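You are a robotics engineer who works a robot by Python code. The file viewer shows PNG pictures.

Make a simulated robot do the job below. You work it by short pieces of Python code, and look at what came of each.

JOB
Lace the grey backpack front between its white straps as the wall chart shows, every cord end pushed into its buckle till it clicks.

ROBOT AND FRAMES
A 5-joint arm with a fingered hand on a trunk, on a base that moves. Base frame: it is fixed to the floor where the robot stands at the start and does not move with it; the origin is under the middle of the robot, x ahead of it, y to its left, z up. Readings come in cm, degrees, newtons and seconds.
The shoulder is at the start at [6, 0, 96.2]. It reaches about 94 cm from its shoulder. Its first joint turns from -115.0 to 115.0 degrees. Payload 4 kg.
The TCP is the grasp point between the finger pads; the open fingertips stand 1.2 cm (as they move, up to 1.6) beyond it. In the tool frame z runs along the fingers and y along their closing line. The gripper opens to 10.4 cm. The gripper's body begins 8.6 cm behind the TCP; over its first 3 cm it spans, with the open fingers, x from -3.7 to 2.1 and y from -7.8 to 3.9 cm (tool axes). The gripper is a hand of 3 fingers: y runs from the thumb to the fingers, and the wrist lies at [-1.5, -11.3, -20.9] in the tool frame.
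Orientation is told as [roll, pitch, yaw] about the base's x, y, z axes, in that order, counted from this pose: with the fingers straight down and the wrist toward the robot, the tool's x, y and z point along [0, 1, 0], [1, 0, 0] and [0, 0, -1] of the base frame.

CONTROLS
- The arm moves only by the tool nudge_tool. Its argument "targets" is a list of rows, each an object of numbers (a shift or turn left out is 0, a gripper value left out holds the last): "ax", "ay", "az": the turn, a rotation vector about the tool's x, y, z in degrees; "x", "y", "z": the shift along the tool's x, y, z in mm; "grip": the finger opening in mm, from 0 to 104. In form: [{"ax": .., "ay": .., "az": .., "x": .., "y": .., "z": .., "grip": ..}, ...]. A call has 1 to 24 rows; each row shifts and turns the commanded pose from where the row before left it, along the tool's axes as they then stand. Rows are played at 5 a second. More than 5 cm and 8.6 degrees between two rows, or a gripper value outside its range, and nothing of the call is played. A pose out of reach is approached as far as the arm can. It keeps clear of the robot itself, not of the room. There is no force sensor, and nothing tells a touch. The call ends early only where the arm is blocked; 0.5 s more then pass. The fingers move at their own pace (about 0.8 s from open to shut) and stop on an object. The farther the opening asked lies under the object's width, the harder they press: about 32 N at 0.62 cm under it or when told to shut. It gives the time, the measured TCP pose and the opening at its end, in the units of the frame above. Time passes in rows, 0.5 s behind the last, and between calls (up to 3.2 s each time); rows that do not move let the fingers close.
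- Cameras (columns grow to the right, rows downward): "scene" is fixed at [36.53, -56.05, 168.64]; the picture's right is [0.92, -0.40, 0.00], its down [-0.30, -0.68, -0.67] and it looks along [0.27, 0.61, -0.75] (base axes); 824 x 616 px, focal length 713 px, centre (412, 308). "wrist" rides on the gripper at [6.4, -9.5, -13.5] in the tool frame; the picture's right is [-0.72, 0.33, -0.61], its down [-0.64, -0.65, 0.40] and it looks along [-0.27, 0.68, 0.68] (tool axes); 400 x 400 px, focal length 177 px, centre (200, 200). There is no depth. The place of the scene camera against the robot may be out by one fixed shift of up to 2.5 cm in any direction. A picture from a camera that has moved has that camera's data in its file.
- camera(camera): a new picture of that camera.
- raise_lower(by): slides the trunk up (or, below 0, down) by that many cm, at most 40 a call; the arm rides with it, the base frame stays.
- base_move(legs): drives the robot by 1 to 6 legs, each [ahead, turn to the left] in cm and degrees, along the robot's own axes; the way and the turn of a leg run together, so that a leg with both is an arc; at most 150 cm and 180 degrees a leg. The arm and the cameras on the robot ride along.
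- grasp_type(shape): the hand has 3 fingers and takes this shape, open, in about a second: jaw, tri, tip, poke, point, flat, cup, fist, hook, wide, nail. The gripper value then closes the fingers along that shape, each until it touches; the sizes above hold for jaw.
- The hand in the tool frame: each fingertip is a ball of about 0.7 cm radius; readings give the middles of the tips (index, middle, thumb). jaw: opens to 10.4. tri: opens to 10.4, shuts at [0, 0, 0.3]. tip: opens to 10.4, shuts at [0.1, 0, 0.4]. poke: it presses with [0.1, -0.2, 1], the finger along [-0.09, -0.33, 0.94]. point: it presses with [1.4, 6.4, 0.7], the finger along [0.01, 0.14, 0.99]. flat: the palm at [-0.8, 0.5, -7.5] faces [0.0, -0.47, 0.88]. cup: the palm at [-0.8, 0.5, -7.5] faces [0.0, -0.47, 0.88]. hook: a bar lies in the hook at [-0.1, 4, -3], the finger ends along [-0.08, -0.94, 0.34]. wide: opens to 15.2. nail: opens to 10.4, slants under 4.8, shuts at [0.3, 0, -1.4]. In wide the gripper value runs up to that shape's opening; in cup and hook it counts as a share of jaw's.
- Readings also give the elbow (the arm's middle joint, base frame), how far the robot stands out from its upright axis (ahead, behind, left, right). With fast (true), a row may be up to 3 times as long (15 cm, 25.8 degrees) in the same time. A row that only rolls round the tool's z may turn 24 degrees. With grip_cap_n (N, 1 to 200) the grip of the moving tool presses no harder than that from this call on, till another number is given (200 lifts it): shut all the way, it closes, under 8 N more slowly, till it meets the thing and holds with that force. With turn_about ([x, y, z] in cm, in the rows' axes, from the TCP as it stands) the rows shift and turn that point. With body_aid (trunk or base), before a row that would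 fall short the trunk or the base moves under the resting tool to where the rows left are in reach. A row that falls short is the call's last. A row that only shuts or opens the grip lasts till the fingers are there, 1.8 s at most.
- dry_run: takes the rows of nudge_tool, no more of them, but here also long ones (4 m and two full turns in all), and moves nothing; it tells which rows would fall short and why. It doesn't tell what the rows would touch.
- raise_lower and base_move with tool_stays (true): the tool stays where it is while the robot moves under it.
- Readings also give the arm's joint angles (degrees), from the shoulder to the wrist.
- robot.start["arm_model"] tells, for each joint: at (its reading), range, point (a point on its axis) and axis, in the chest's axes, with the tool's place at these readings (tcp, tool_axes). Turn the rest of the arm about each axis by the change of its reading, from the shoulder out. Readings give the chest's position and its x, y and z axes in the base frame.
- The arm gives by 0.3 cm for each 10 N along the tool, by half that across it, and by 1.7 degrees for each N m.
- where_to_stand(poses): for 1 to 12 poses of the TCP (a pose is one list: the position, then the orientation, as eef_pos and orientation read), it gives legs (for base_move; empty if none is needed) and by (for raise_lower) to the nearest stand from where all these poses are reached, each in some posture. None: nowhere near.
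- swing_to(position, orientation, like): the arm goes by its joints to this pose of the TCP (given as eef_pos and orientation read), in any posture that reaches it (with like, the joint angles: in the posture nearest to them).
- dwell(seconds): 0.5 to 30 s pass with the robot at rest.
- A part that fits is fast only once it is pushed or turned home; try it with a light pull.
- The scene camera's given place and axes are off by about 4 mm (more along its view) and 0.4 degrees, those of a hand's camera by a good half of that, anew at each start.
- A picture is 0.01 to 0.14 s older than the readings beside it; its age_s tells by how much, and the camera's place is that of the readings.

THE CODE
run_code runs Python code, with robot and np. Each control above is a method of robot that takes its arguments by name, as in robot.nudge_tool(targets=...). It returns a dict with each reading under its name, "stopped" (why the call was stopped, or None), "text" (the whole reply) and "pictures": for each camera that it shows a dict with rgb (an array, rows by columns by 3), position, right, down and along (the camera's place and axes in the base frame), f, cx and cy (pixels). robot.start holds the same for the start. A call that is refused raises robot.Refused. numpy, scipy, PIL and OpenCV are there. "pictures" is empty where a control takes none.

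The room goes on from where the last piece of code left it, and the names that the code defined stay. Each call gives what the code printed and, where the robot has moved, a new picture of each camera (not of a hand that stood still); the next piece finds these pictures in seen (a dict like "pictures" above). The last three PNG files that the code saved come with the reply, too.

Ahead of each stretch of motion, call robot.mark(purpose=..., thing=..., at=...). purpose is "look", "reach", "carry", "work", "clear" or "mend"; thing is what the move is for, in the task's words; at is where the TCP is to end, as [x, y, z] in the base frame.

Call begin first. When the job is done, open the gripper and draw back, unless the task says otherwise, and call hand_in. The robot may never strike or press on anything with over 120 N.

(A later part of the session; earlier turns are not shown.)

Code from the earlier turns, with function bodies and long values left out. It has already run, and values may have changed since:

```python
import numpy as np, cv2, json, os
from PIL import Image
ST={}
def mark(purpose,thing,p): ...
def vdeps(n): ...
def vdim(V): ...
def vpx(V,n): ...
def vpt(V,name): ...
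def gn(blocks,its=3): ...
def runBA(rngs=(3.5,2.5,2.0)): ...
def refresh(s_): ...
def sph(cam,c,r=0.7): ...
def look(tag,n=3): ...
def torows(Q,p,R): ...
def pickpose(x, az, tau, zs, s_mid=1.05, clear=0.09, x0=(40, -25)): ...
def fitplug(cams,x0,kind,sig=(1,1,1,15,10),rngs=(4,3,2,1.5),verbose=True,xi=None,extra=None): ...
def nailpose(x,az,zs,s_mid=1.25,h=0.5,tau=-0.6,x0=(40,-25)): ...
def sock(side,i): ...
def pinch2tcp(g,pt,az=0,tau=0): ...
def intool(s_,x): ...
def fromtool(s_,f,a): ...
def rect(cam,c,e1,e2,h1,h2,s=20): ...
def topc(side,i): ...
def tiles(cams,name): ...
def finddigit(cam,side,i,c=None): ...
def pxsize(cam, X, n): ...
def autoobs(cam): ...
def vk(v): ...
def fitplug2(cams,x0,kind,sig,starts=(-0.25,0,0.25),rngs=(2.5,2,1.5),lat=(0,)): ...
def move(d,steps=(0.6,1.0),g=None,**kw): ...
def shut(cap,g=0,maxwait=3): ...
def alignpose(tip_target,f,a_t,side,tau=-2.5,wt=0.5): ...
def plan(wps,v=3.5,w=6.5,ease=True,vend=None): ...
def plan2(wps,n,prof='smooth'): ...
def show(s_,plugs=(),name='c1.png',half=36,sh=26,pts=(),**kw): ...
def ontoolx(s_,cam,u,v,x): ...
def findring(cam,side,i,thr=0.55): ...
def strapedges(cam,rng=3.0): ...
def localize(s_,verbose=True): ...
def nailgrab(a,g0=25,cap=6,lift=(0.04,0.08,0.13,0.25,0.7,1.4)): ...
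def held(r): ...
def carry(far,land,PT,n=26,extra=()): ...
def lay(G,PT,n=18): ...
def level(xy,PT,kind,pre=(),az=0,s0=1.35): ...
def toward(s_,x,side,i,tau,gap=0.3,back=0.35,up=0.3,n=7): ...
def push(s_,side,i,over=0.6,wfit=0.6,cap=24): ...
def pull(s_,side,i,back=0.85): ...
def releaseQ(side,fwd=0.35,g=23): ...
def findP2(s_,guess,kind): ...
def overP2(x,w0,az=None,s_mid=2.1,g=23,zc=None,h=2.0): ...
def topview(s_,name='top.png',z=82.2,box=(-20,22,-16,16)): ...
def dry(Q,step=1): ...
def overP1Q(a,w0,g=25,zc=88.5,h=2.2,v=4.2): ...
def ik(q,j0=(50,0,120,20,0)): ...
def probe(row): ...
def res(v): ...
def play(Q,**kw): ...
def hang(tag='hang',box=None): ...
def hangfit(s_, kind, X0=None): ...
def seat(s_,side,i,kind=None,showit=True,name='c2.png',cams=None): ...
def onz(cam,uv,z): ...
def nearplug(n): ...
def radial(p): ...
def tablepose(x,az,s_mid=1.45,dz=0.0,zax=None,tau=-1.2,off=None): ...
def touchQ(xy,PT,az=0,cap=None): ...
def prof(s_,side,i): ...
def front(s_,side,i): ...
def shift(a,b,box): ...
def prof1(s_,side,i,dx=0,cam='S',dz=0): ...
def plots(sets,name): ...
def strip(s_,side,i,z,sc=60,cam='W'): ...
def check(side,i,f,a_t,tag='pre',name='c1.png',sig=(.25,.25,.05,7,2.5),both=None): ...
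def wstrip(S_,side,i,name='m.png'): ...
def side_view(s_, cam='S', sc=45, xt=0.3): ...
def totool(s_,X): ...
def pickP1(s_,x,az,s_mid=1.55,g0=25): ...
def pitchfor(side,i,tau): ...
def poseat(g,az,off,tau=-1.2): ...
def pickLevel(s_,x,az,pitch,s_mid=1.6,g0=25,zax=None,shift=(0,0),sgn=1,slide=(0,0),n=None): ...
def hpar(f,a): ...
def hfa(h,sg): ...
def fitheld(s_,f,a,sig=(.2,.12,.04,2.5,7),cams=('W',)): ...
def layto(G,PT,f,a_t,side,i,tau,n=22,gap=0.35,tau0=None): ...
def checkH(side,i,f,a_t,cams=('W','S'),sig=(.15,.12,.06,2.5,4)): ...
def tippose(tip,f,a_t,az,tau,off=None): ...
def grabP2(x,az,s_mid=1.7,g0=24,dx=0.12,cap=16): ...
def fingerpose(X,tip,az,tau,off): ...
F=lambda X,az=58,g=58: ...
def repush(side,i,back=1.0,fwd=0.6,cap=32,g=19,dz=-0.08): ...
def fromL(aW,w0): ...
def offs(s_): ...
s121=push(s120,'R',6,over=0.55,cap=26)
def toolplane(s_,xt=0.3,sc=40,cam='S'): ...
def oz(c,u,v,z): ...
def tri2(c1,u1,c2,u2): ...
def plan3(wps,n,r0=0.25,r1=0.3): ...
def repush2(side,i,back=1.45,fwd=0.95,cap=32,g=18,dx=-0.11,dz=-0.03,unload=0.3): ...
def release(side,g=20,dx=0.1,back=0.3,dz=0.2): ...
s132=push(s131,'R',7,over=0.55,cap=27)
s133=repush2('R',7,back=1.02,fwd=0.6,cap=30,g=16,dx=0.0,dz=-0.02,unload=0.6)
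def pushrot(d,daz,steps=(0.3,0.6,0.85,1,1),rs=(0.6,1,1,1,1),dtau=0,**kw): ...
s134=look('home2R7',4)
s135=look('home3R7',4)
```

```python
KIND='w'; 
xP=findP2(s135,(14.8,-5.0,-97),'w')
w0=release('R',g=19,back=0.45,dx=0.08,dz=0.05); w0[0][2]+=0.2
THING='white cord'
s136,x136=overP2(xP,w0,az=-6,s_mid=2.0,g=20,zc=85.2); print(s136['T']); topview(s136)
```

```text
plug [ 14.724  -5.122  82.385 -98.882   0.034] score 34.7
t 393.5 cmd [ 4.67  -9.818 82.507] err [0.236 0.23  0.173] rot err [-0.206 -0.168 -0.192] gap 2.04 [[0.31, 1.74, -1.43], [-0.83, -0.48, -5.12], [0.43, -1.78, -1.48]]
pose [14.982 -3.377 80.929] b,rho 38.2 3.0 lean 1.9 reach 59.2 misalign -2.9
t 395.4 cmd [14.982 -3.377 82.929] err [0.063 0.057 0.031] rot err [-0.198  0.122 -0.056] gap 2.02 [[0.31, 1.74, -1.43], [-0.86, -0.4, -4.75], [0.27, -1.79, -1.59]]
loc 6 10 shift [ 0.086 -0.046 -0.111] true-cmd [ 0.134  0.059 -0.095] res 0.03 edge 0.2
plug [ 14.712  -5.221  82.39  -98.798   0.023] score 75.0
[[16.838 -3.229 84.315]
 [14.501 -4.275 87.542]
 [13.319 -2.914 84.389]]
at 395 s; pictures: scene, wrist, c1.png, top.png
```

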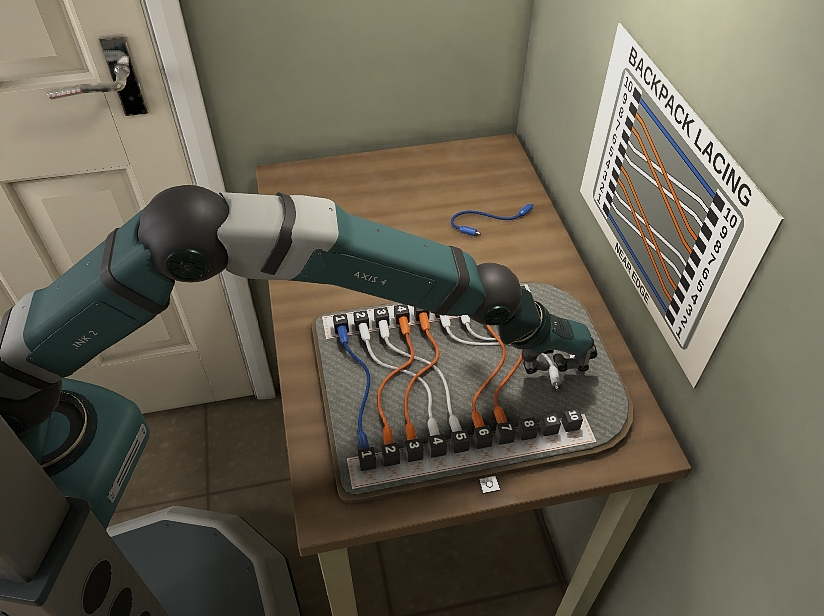

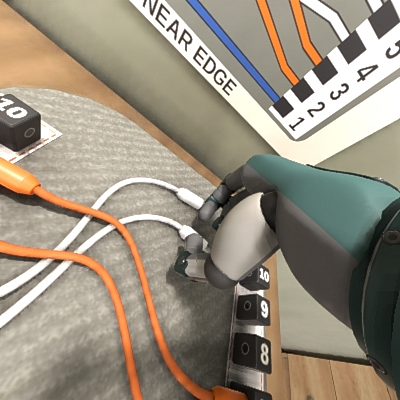

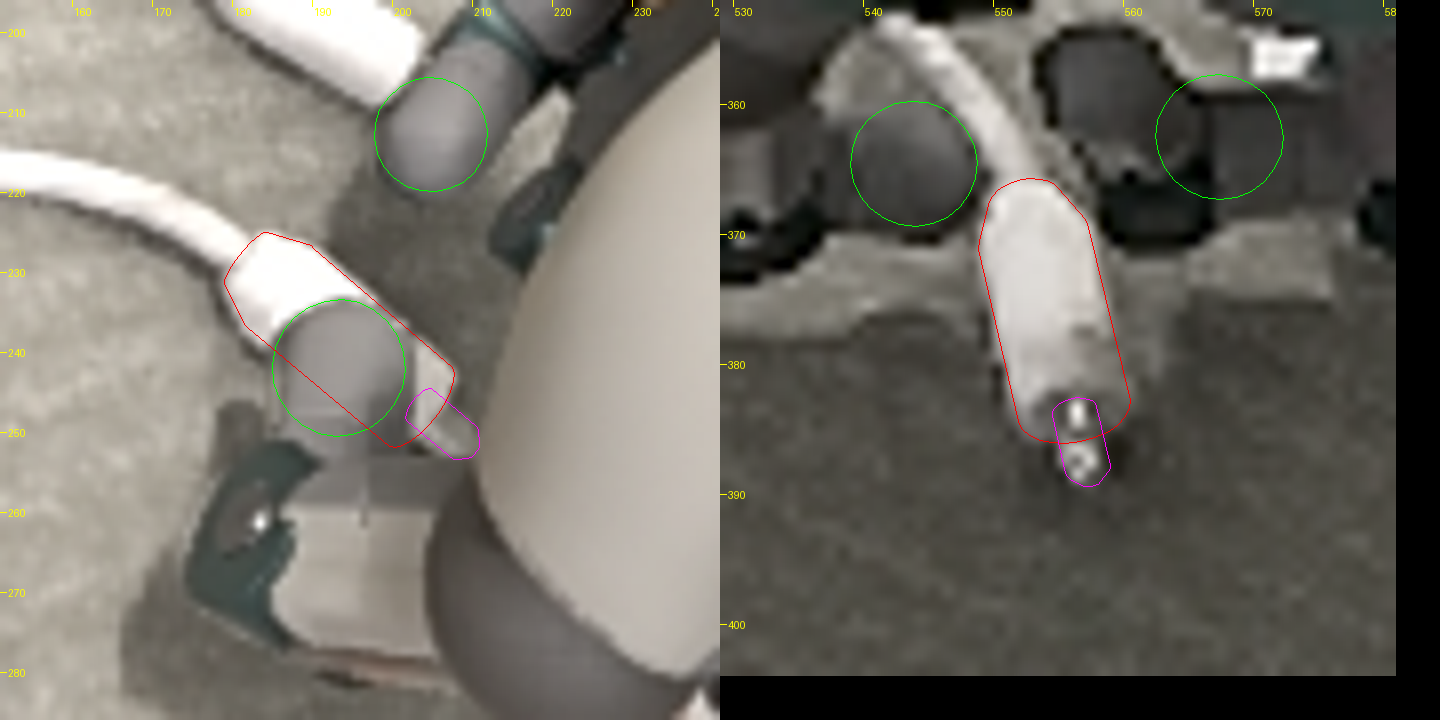

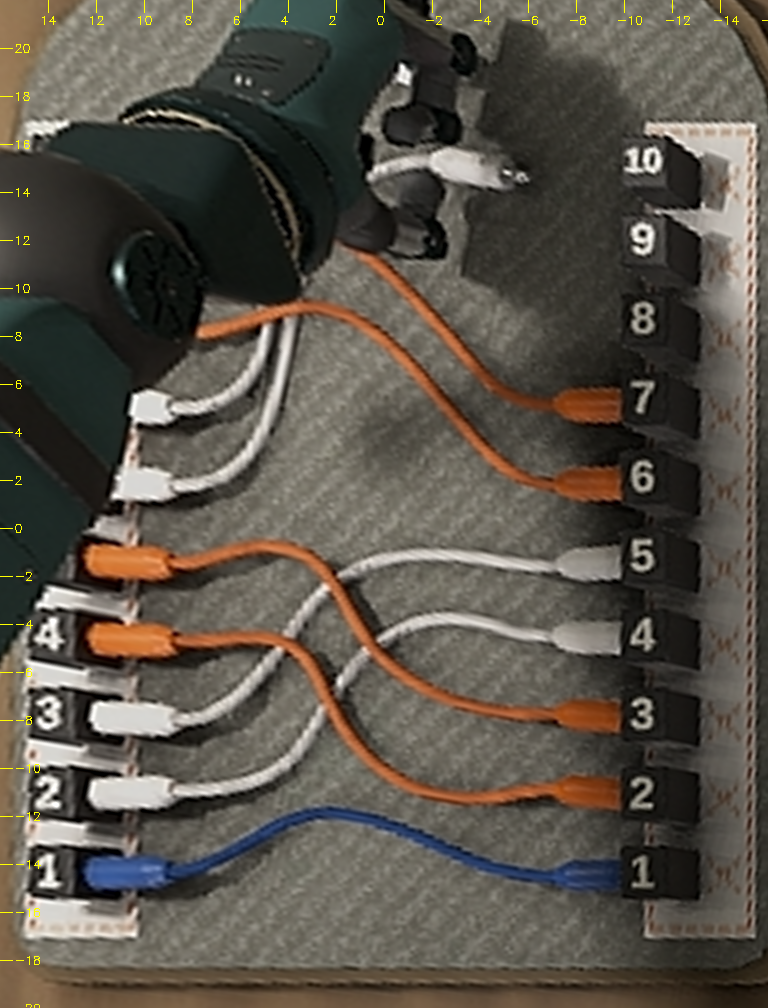

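```python
print(offs(s136))
s137,x137,ok=pickLevel(s136,x136,-7,-5.5,s_mid=1.95,g0=20,zax=82.385,shift=(-0.1,0),sgn=-1,slide=(-0.9,-0.8))
localize(s137); x137=fitplug2([s137['W'],s137['S']],x137,'w',(.25,.25,0.04,6,1.5),lat=(-.2,0,.2)); print(intool(s137,x137)); show(s137,[x137],name='c1.png')
```

```text
[ 0.1    0.113 -0.034]
az -7 -> 3.1 lean 2.5 -> -5.5
t 398.0 cmd [14.01  -4.588 80.89 ] err [0.084 0.195 0.14 ] rot err [-0.09   0.299  0.114] gap 0.97 [[0.24, 1.11, -1.41], [-0.89, -0.34, -5.52], [0.28, -1.3, -1.58]]
t 398.9 cmd [14.01  -4.588 81.01 ] err [0.065 0.14  0.01 ] rot err [0.019 0.297 0.205] gap 0.84 [[0.38, 0.96, -1.48], [-0.89, -0.17, -5.79], [0.2, -1.16, -1.61]]
tips apart 2.13
tips [14.979 -3.922 82.444] [12.868 -4.197 82.547]
plug [ 14.354  -5.903  82.397 -79.927   0.122] score 33.9
(array([-1.555,  0.234, -1.268]), array([-0.988,  0.124,  0.092]), np.float64(5.3009487259388814), np.float64(172.8290482999168))
loc 7 7 shift [ 0.065 -0.021 -0.057] true-cmd [ 0.131  0.083 -0.082] res 0.05 edge 0.06
plug [ 14.327  -5.961  82.396 -81.418   0.474] score 51.0
(array([-1.591,  0.145, -1.324]), array([-0.991,  0.1  ,  0.085]), np.float64(4.898170188469438), np.float64(174.2348299123571))
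at 399 s; pictures: scene, wrist, c1.png
```

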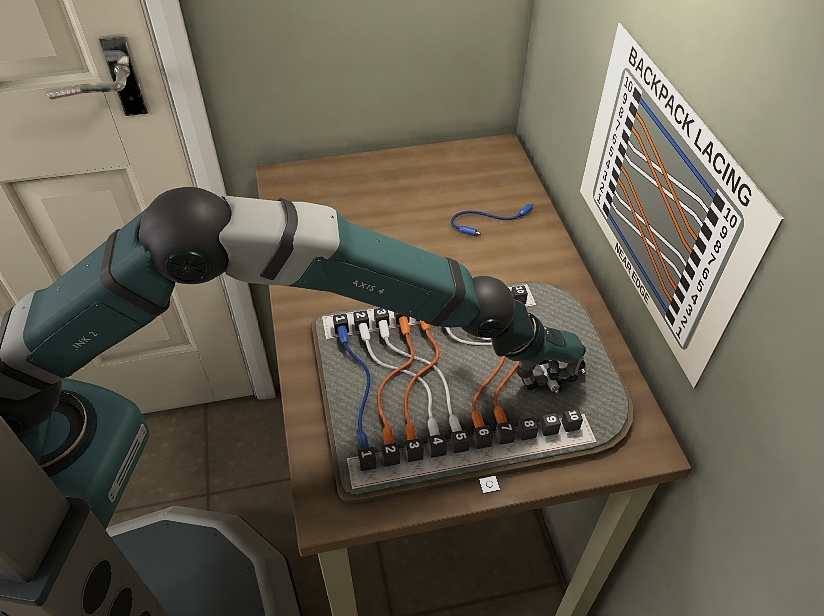

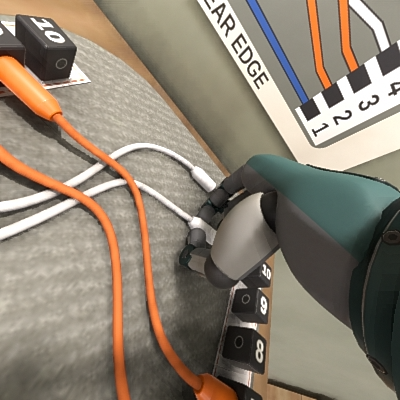

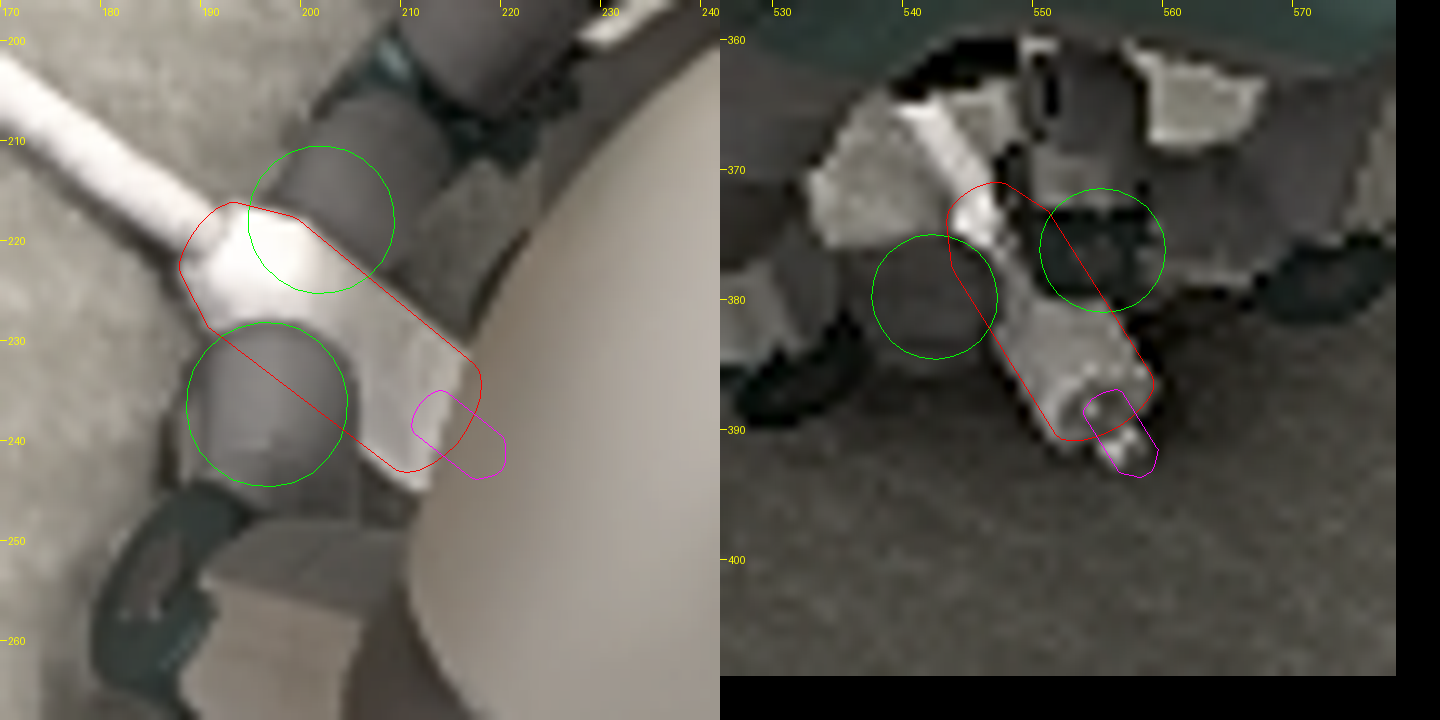

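```python
OFF=np.array([0.08,0.1,-0.1])
x=np.array([14.18,-6.05,82.4,-85,0.3])
mark('carry',THING+' end, right buckle 8',sock('R',8)+[0,2.9,-1.3])
s138=toward(s137,x,'R',8,14.5,n=9); topview(s138)
```

```text
align: az -89.1 el -2.1 lean -3.3 tau 14.2
t 401.1 cmd [ 7.61  -8.324 82.049] err [ 0.231  0.13  -0.059] rot err [-0.004  0.038 -0.185] gap 0.83 [[0.38, 0.96, -1.48], [-0.89, -0.17, -5.79], [0.2, -1.16, -1.61]]
loc 2 12 shift [-0.133 -0.051 -0.041] true-cmd [ 0.073  0.052 -0.103] res 0.04 edge 0.01
plug [  8.116  -9.879  83.315 -87.035   0.005] score 51.8
(array([-1.688,  0.098, -1.336]), array([-0.997,  0.061,  0.046]), np.float64(2.6208943980244506), np.float64(176.4953744396483))
tip-socket fit [0.14  0.243 0.021] rigid [0.006 0.257 0.003]
at 401 s; pictures: scene, wrist, c1.png, top.png
```

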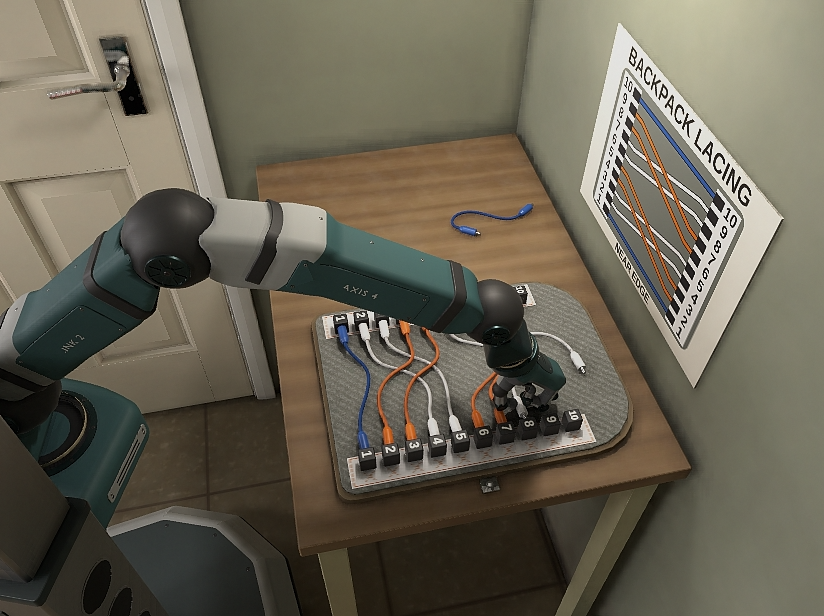

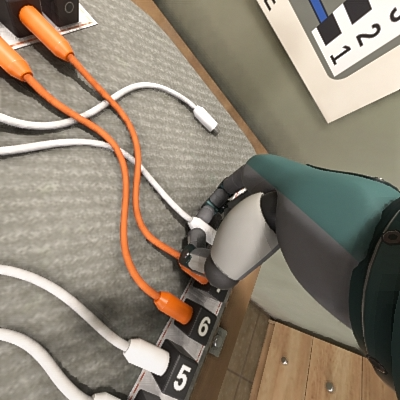

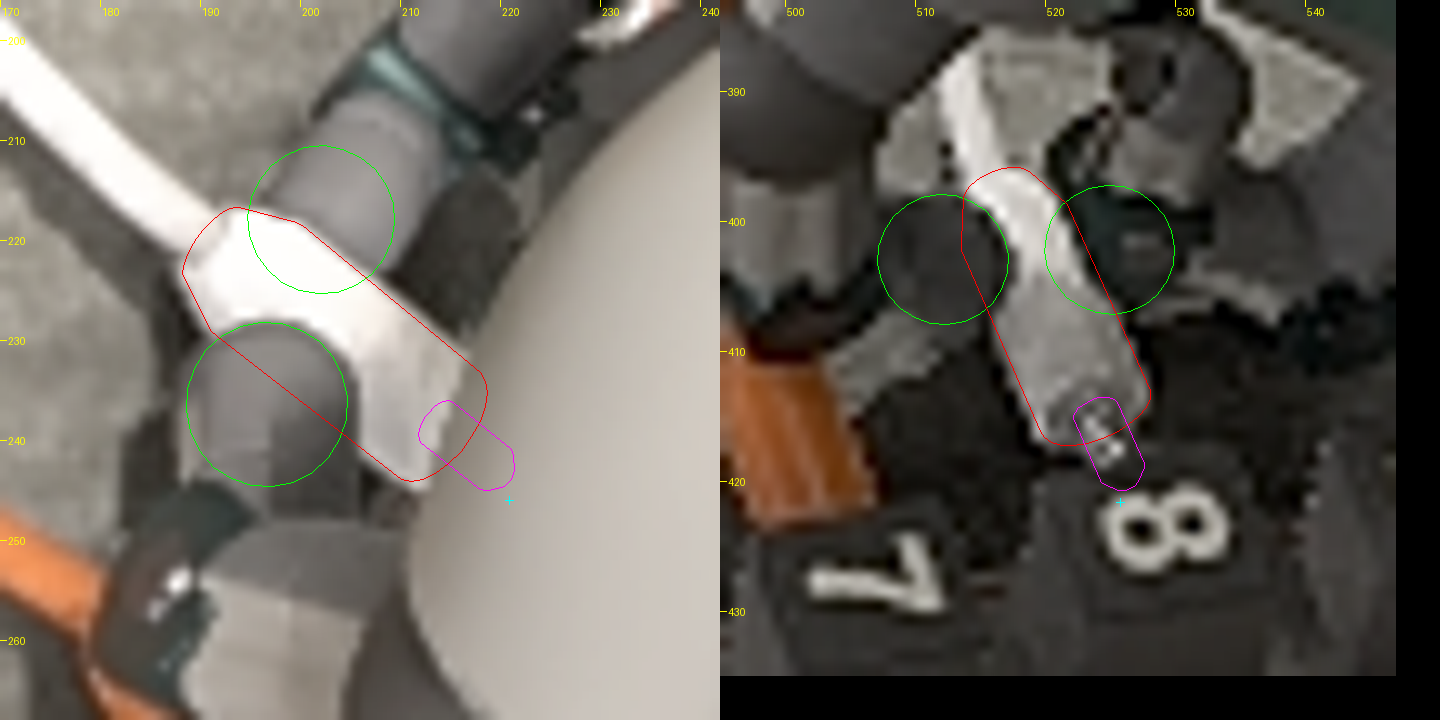

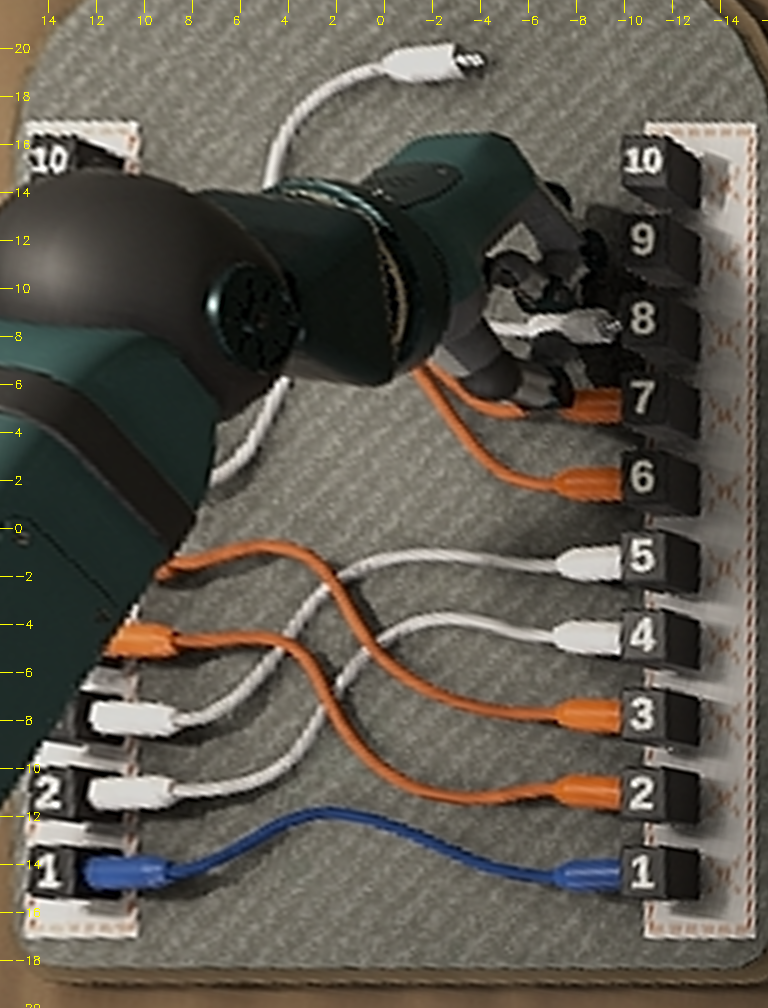

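```python
e=np.array([0.07,0.25,-0.01]); s138['e']=(e,e)
s139=push(s138,'R',8,over=0.55,cap=27)
Image.fromarray(np.vstack([np.hstack([strip(s,'R',i,83.29),strip(s,'R',i,83.29,cam='S')]) for s,i in ((s139,8),(s135,7),(s139,6),(s139,5))])).save('m.png')
```

```text
t 402.8 cmd [  7.54  -10.024  82.059] err [ 0.143  0.667 -0.049] rot err [ 0.15  -0.408 -0.779] gap 0.67 [[0.27, 1.07, -1.38], [-0.93, -0.32, -5.82], [0.28, -1.1, -1.59]]
loc 2 13 shift [-0.04   0.007 -0.116] true-cmd [ 0.09   0.534 -0.12 ] res 0.06 edge -0.04
plug [  8.043 -10.923  83.303 -87.737   0.586] score 54.6
PUSH proud 0.1 force 32.1 face-socket [0.021 0.097 0.009]
at 403 s; pictures: scene, wrist, c2.png, m.png
```

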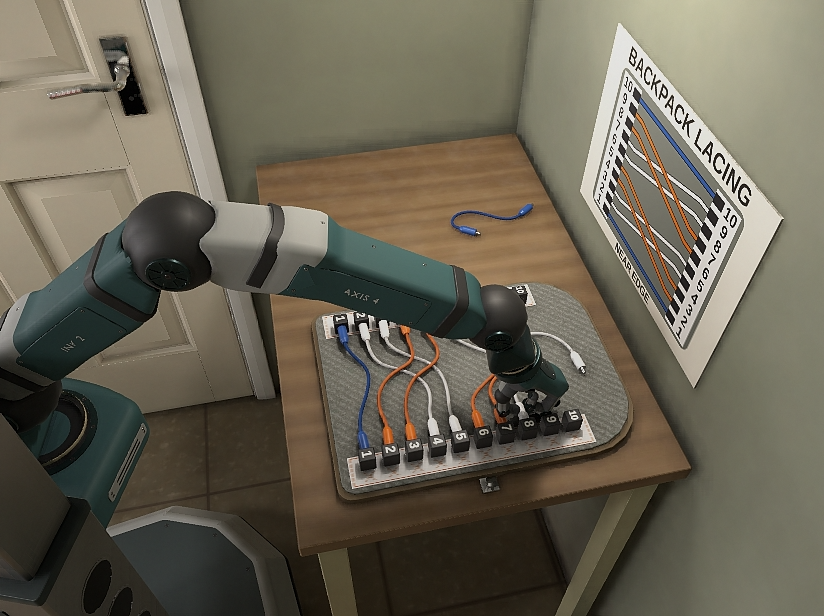

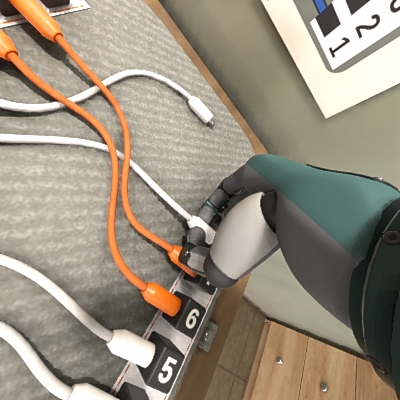

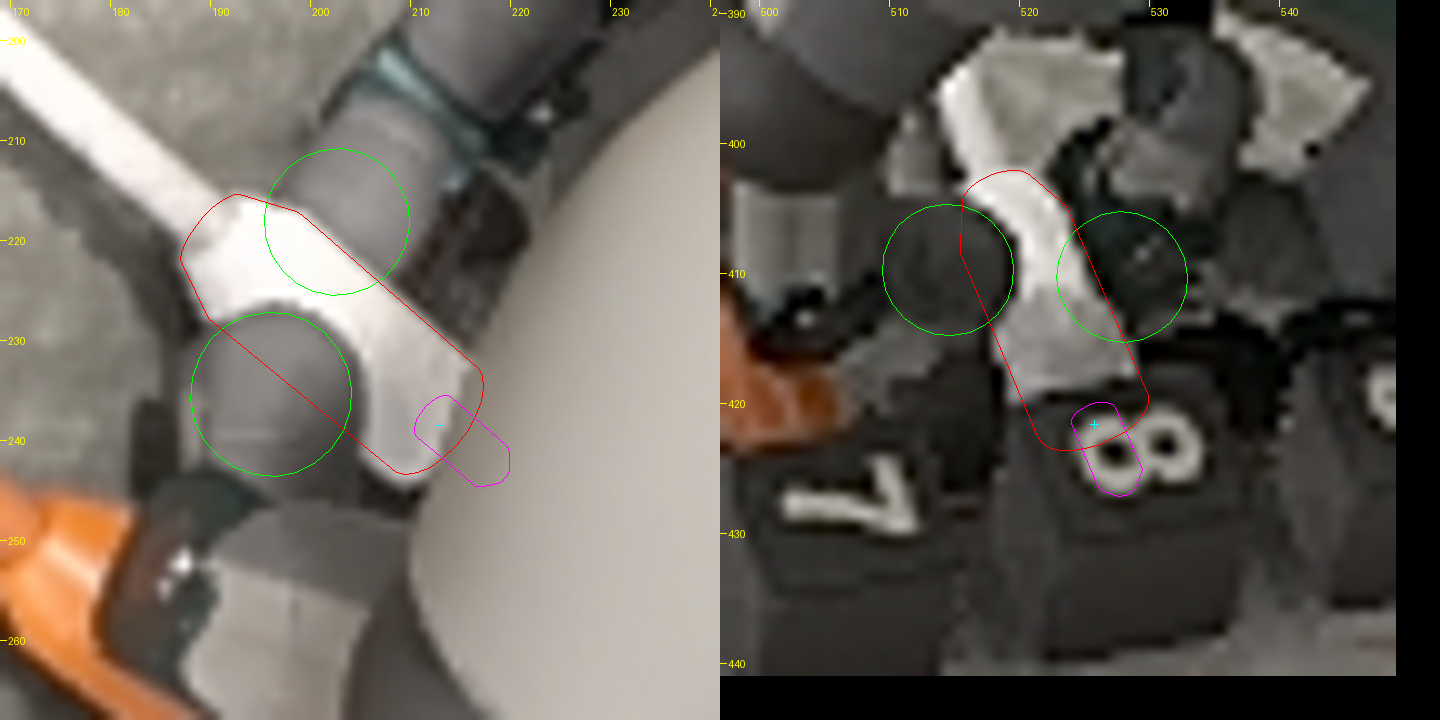

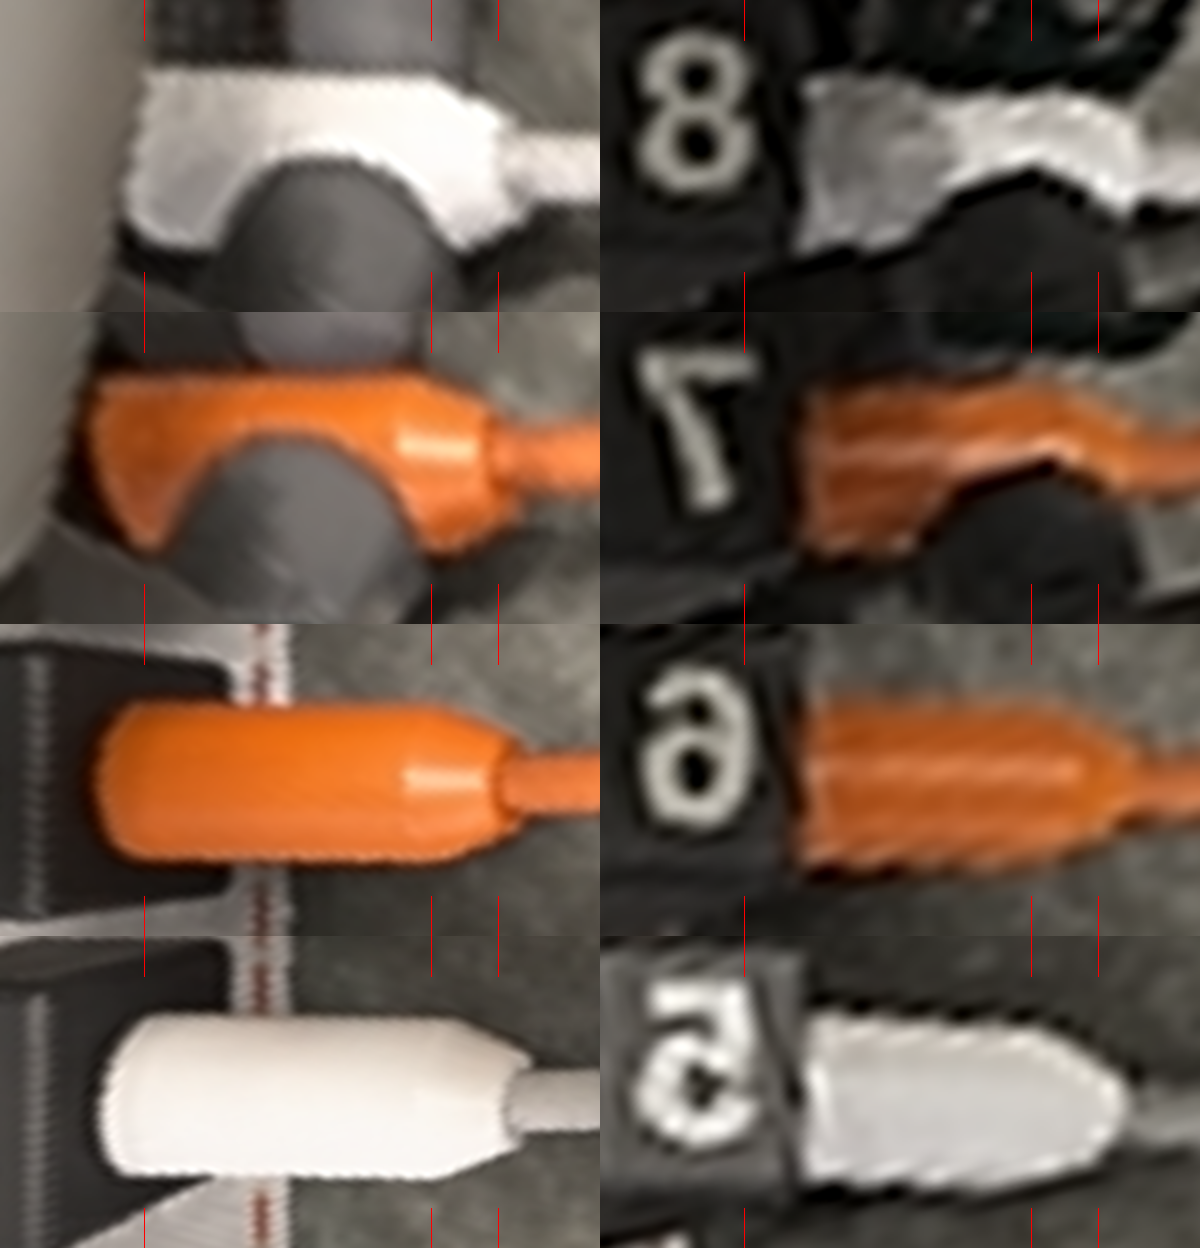

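```python
xP=findP2(s139,(19.45,-3.0,-87),'w')
w0=release('R',g=19,back=0.5,dx=0.1,dz=0.25); w0[0][2]+=0.1
s140,x140=overP2(xP,w0,az=5,s_mid=2.0,g=23,zc=85.2); print(s140['T']); topview(s140)
Image.fromarray(np.vstack([np.hstack([strip(s,'R',i,83.29),strip(s,'R',i,83.29,cam='S')]) for s,i in ((s140,8),(s140,7),(s140,6))])).save('m.png')
```

```text
plug [ 19.403  -3.194  82.385 -84.352   0.036] score 34.1
t 403.8 cmd [ 7.64  -9.524 82.309] err [0.049 0.138 0.091] rot err [-0.017 -0.195 -0.325] gap 2.25 [[0.14, 1.83, -1.38], [-0.79, -0.55, -5.12], [0.31, -2.0, -1.5]]
pose [19.238 -1.671 80.954] b,rho 38.5 -8.2 lean -5.1 reach 63.6 misalign 0.6
t 405.7 cmd [19.238 -1.671 82.954] err [ 0.111  0.199 -0.014] rot err [ 0.186 -0.008 -0.166] gap 2.33 [[0.3, 1.81, -1.45], [-0.88, -0.28, -4.71], [0.31, -2.0, -1.5]]
loc 3 16 shift [ 0.035 -0.118 -0.091] true-cmd [ 0.141  0.074 -0.04 ] res 0.03 edge -0.04
plug [ 19.447  -3.314  82.38  -83.173   0.092] score 71.1
[[21.117 -1.006 84.362]
 [19.055 -2.072 87.679]
 [17.321 -1.334 84.343]]
at 406 s; pictures: scene, wrist, c1.png, top.png, m.png
```

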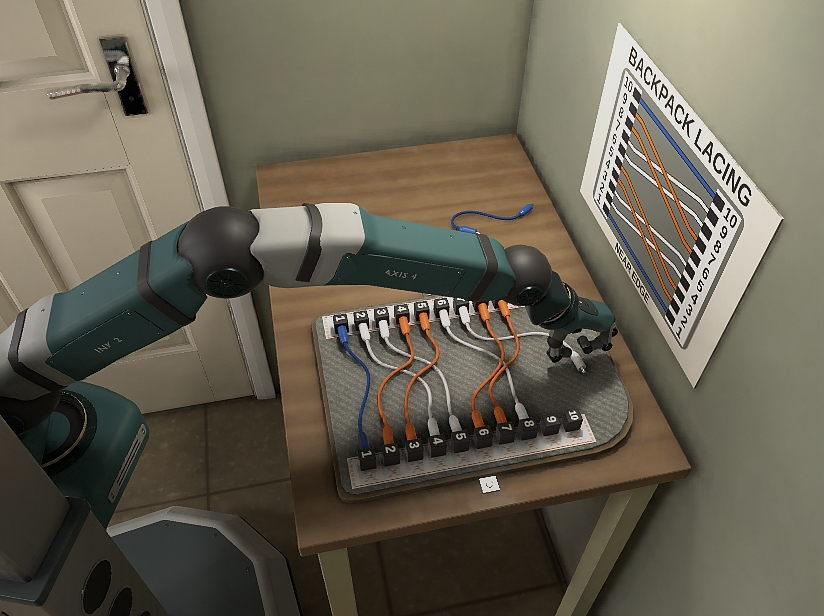

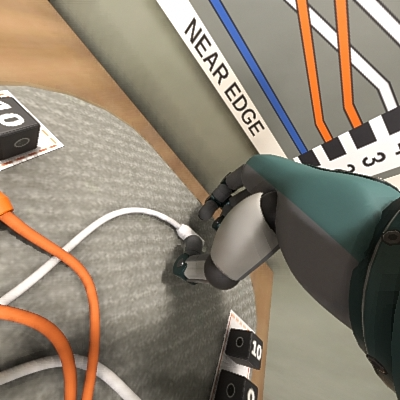

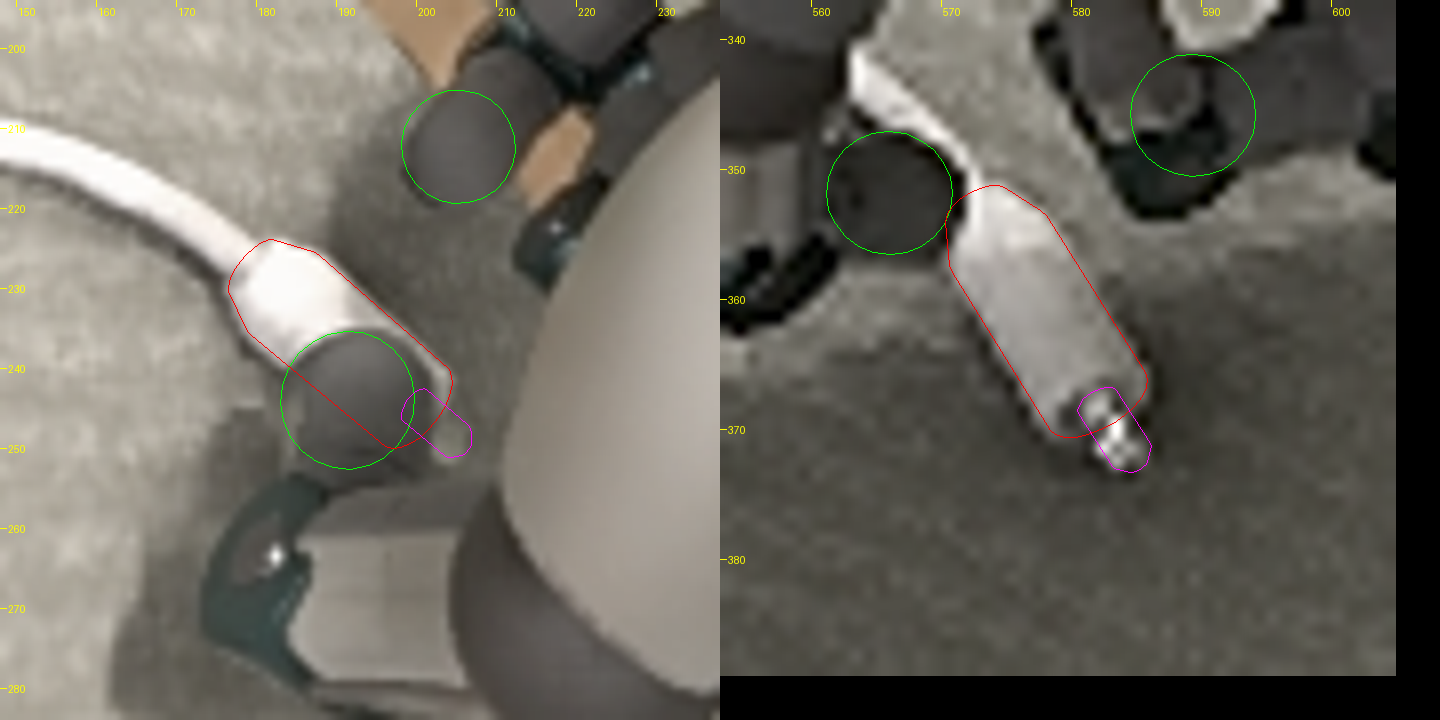

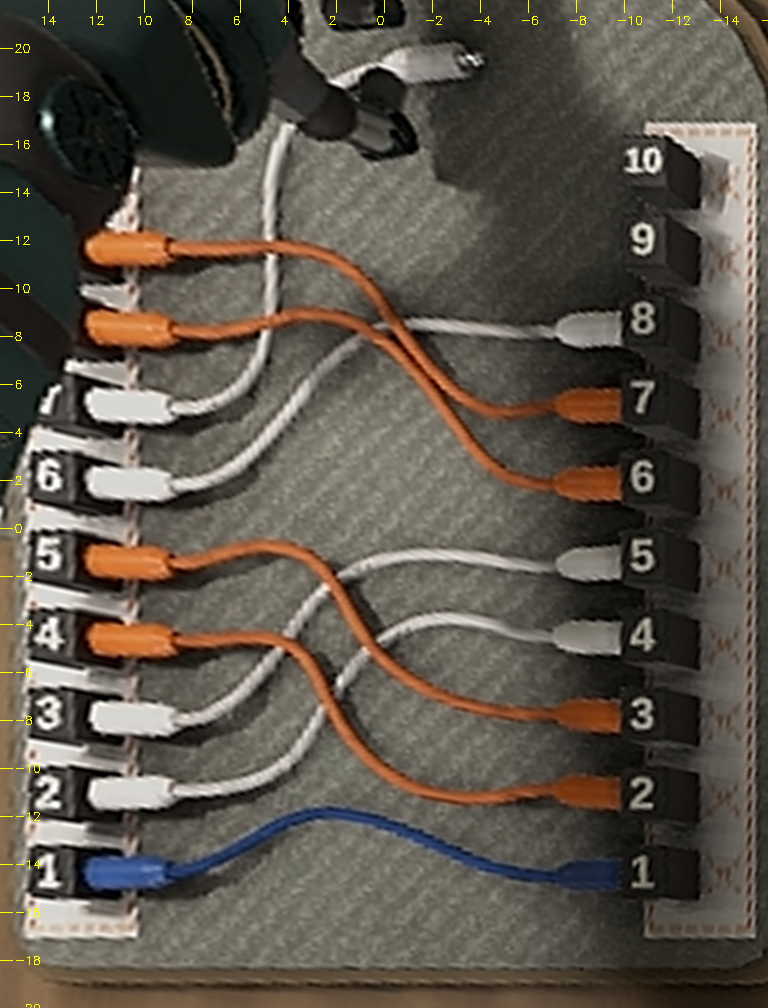

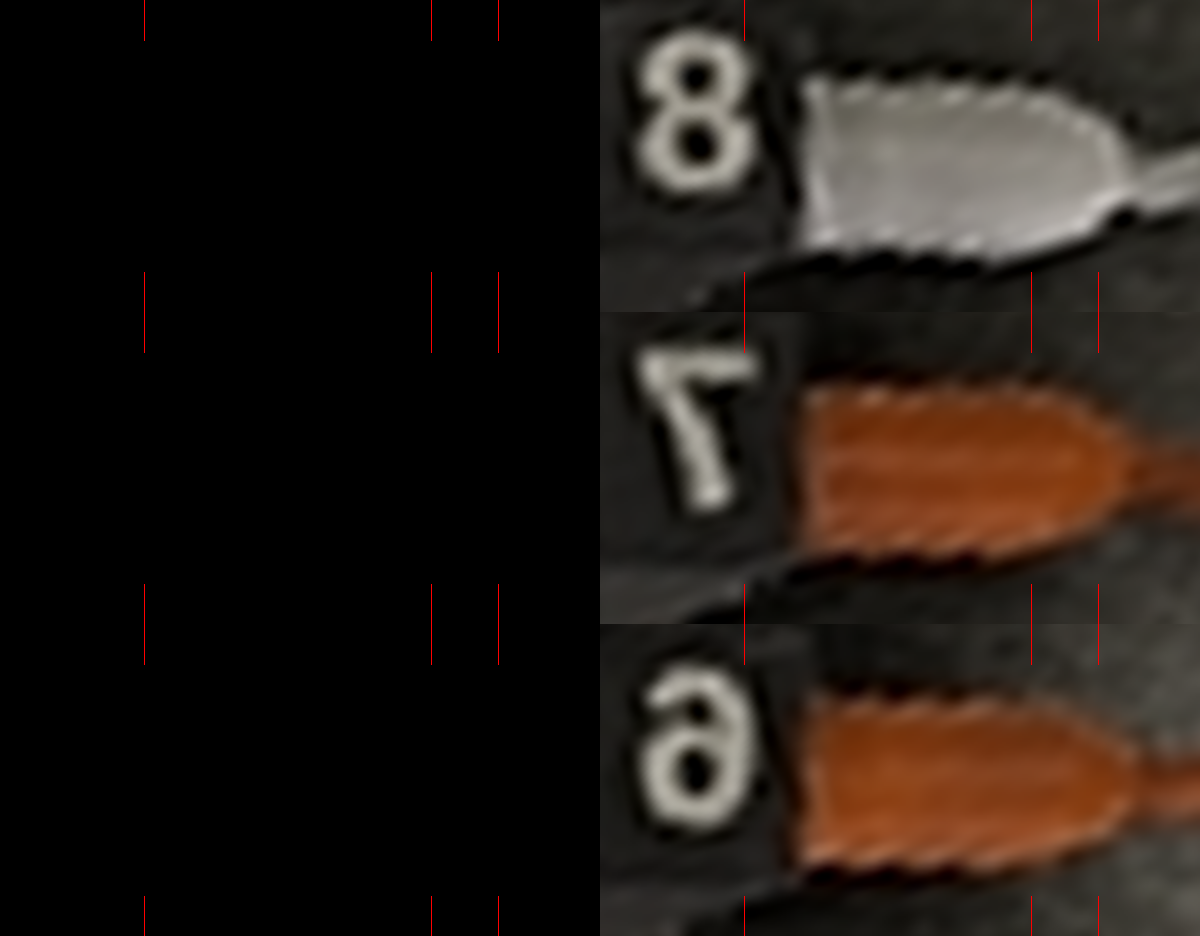

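```python
OFF=np.array([0.12,0.08,-0.07])
xP=x140.copy(); xP[0]-=0.04; xP[1]-=0.03
s141,x141,ok=grabP2(xP,4.5,s_mid=1.97,g0=23,dx=0.05)
```

```text
pose [19.161 -1.829 80.922] b,rho 38.5 -7.7 lean -4.8 reach 63.5 misalign 2.3
t 408.0 cmd [19.211 -1.829 80.922] err [0.152 0.024 0.048] rot err [ 0.078 -0.186 -0.255] gap 1.05 [[0.36, 1.1, -1.4], [-0.91, -0.27, -4.99], [0.35, -1.3, -1.59]]
t 408.9 cmd [19.211 -1.829 81.042] err [ 0.135  0.01  -0.022] rot err [ 0.079 -0.086 -0.255] gap 0.74 [[0.48, 0.98, -1.33], [-0.93, -0.3, -5.75], [0.23, -1.22, -1.65]]
tips apart 2.24
loc 2 13 shift [ 0.054 -0.06  -0.086] true-cmd [ 0.147 -0.015 -0.1  ] res 0.15 edge -0.06
tips [20.26  -1.173 82.245] [18.08  -1.579 82.542]
plug [ 19.543  -3.275  82.385 -78.9     0.918] score 55.6
(array([-1.561,  0.093, -1.312]), array([-0.991,  0.11 ,  0.072]), np.float64(4.114122525101279), np.float64(173.66293680244914))
at 409 s; pictures: scene, wrist, c2.png
```

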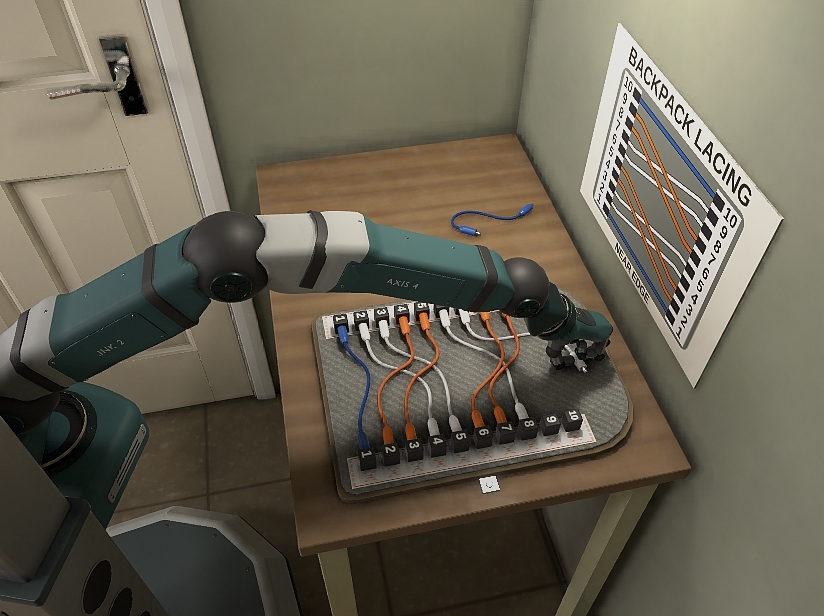

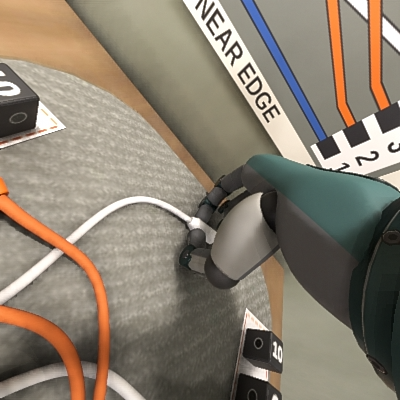

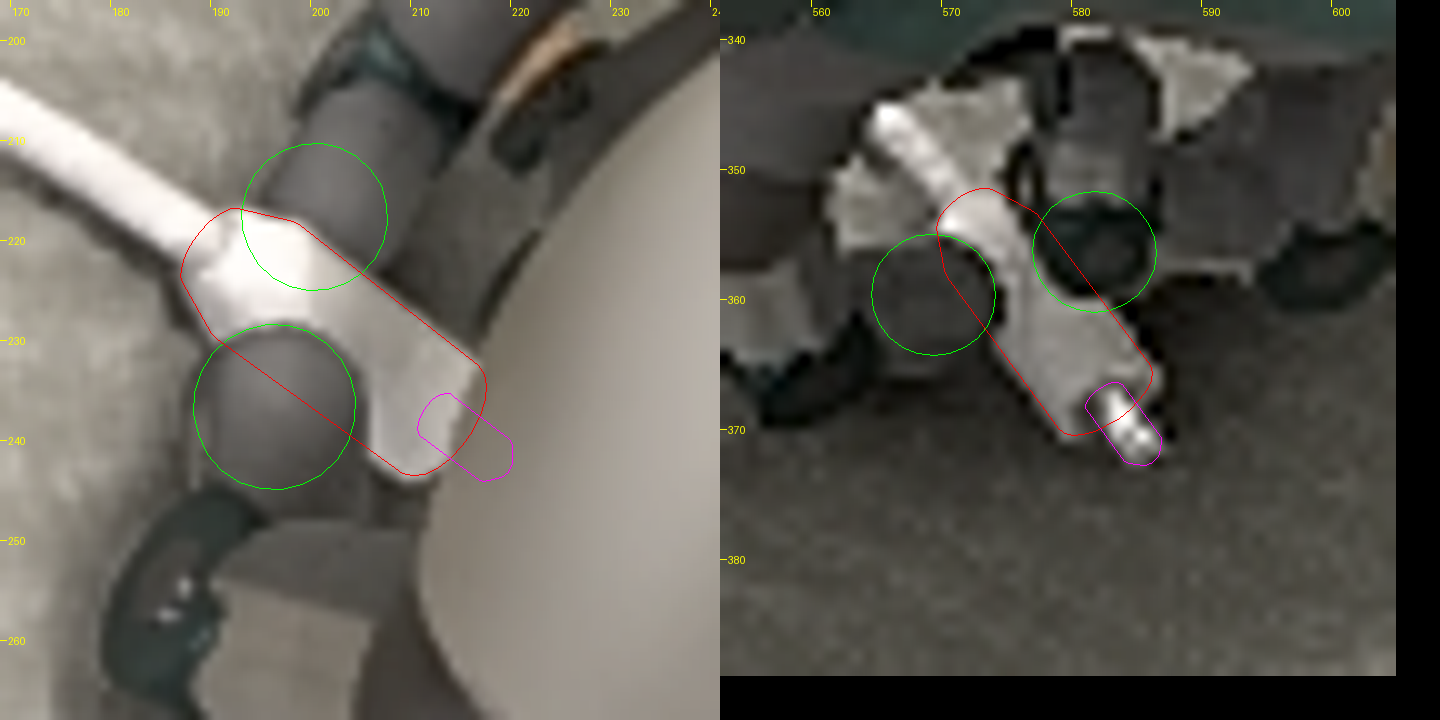

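```python
OFF=np.array([0.08,0.06,-0.1])
x=np.array([19.45,-3.35,82.39,-82.5,0.3]); f,a_t,_,_=intool(s141,x)
a=np.array(alignpose(sock('R',9)+[0,0.32,0],f,a_t,'R',tau=14.5,wt=1.0)); q0=np.r_[ST['p'],ST['b'],ST['rho']]; print(a)
ang=lambda k:q0[3:]+(a[3:]-q0[3:])*k
wps=[np.r_[19.0,-2.6,81.7,ang(0.15),0],np.r_[17.6,-5.4,82.3,ang(0.55),0],np.r_[14.5,-7.3,a[2]+0.3,ang(0.95),0],np.r_[a[0]+0.3,a[1]+0.45,a[2]+0.12,a[3:],0],np.r_[a,0]]
mark('carry',THING+' end, right buckle 9',a)
r=play(plan2(wps,10,'cos')); s142=check('R',9,f,a_t); topview(s142)
```

```text
align: az -89.1 el -2.3 lean -2.9 tau 14.2
[10.839 -8.302 82.075 22.974 -7.467]
t 411.2 cmd [10.839 -8.302 82.075] err [ 0.213  0.109 -0.135] rot err [-0.183 -0.01  -0.026] gap 0.72 [[0.48, 0.98, -1.33], [-0.9, -0.21, -5.93], [0.32, -1.17, -1.63]]
loc 2 10 shift [-0.016 -0.057 -0.011] true-cmd [ 0.116  0.074 -0.112] res 0.04 edge 0.13
plug [ 11.264  -9.712  83.296 -88.739  -0.592] score 64.9
(array([-1.549,  0.008, -1.293]), array([-0.998,  0.045,  0.054]), np.float64(3.086758648772409), np.float64(177.40816491411638))
tip-socket fit [ 0.049  0.414 -0.008] rigid [ 0.035  0.338 -0.005]
at 411 s; pictures: scene, wrist, c1.png, top.png
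```

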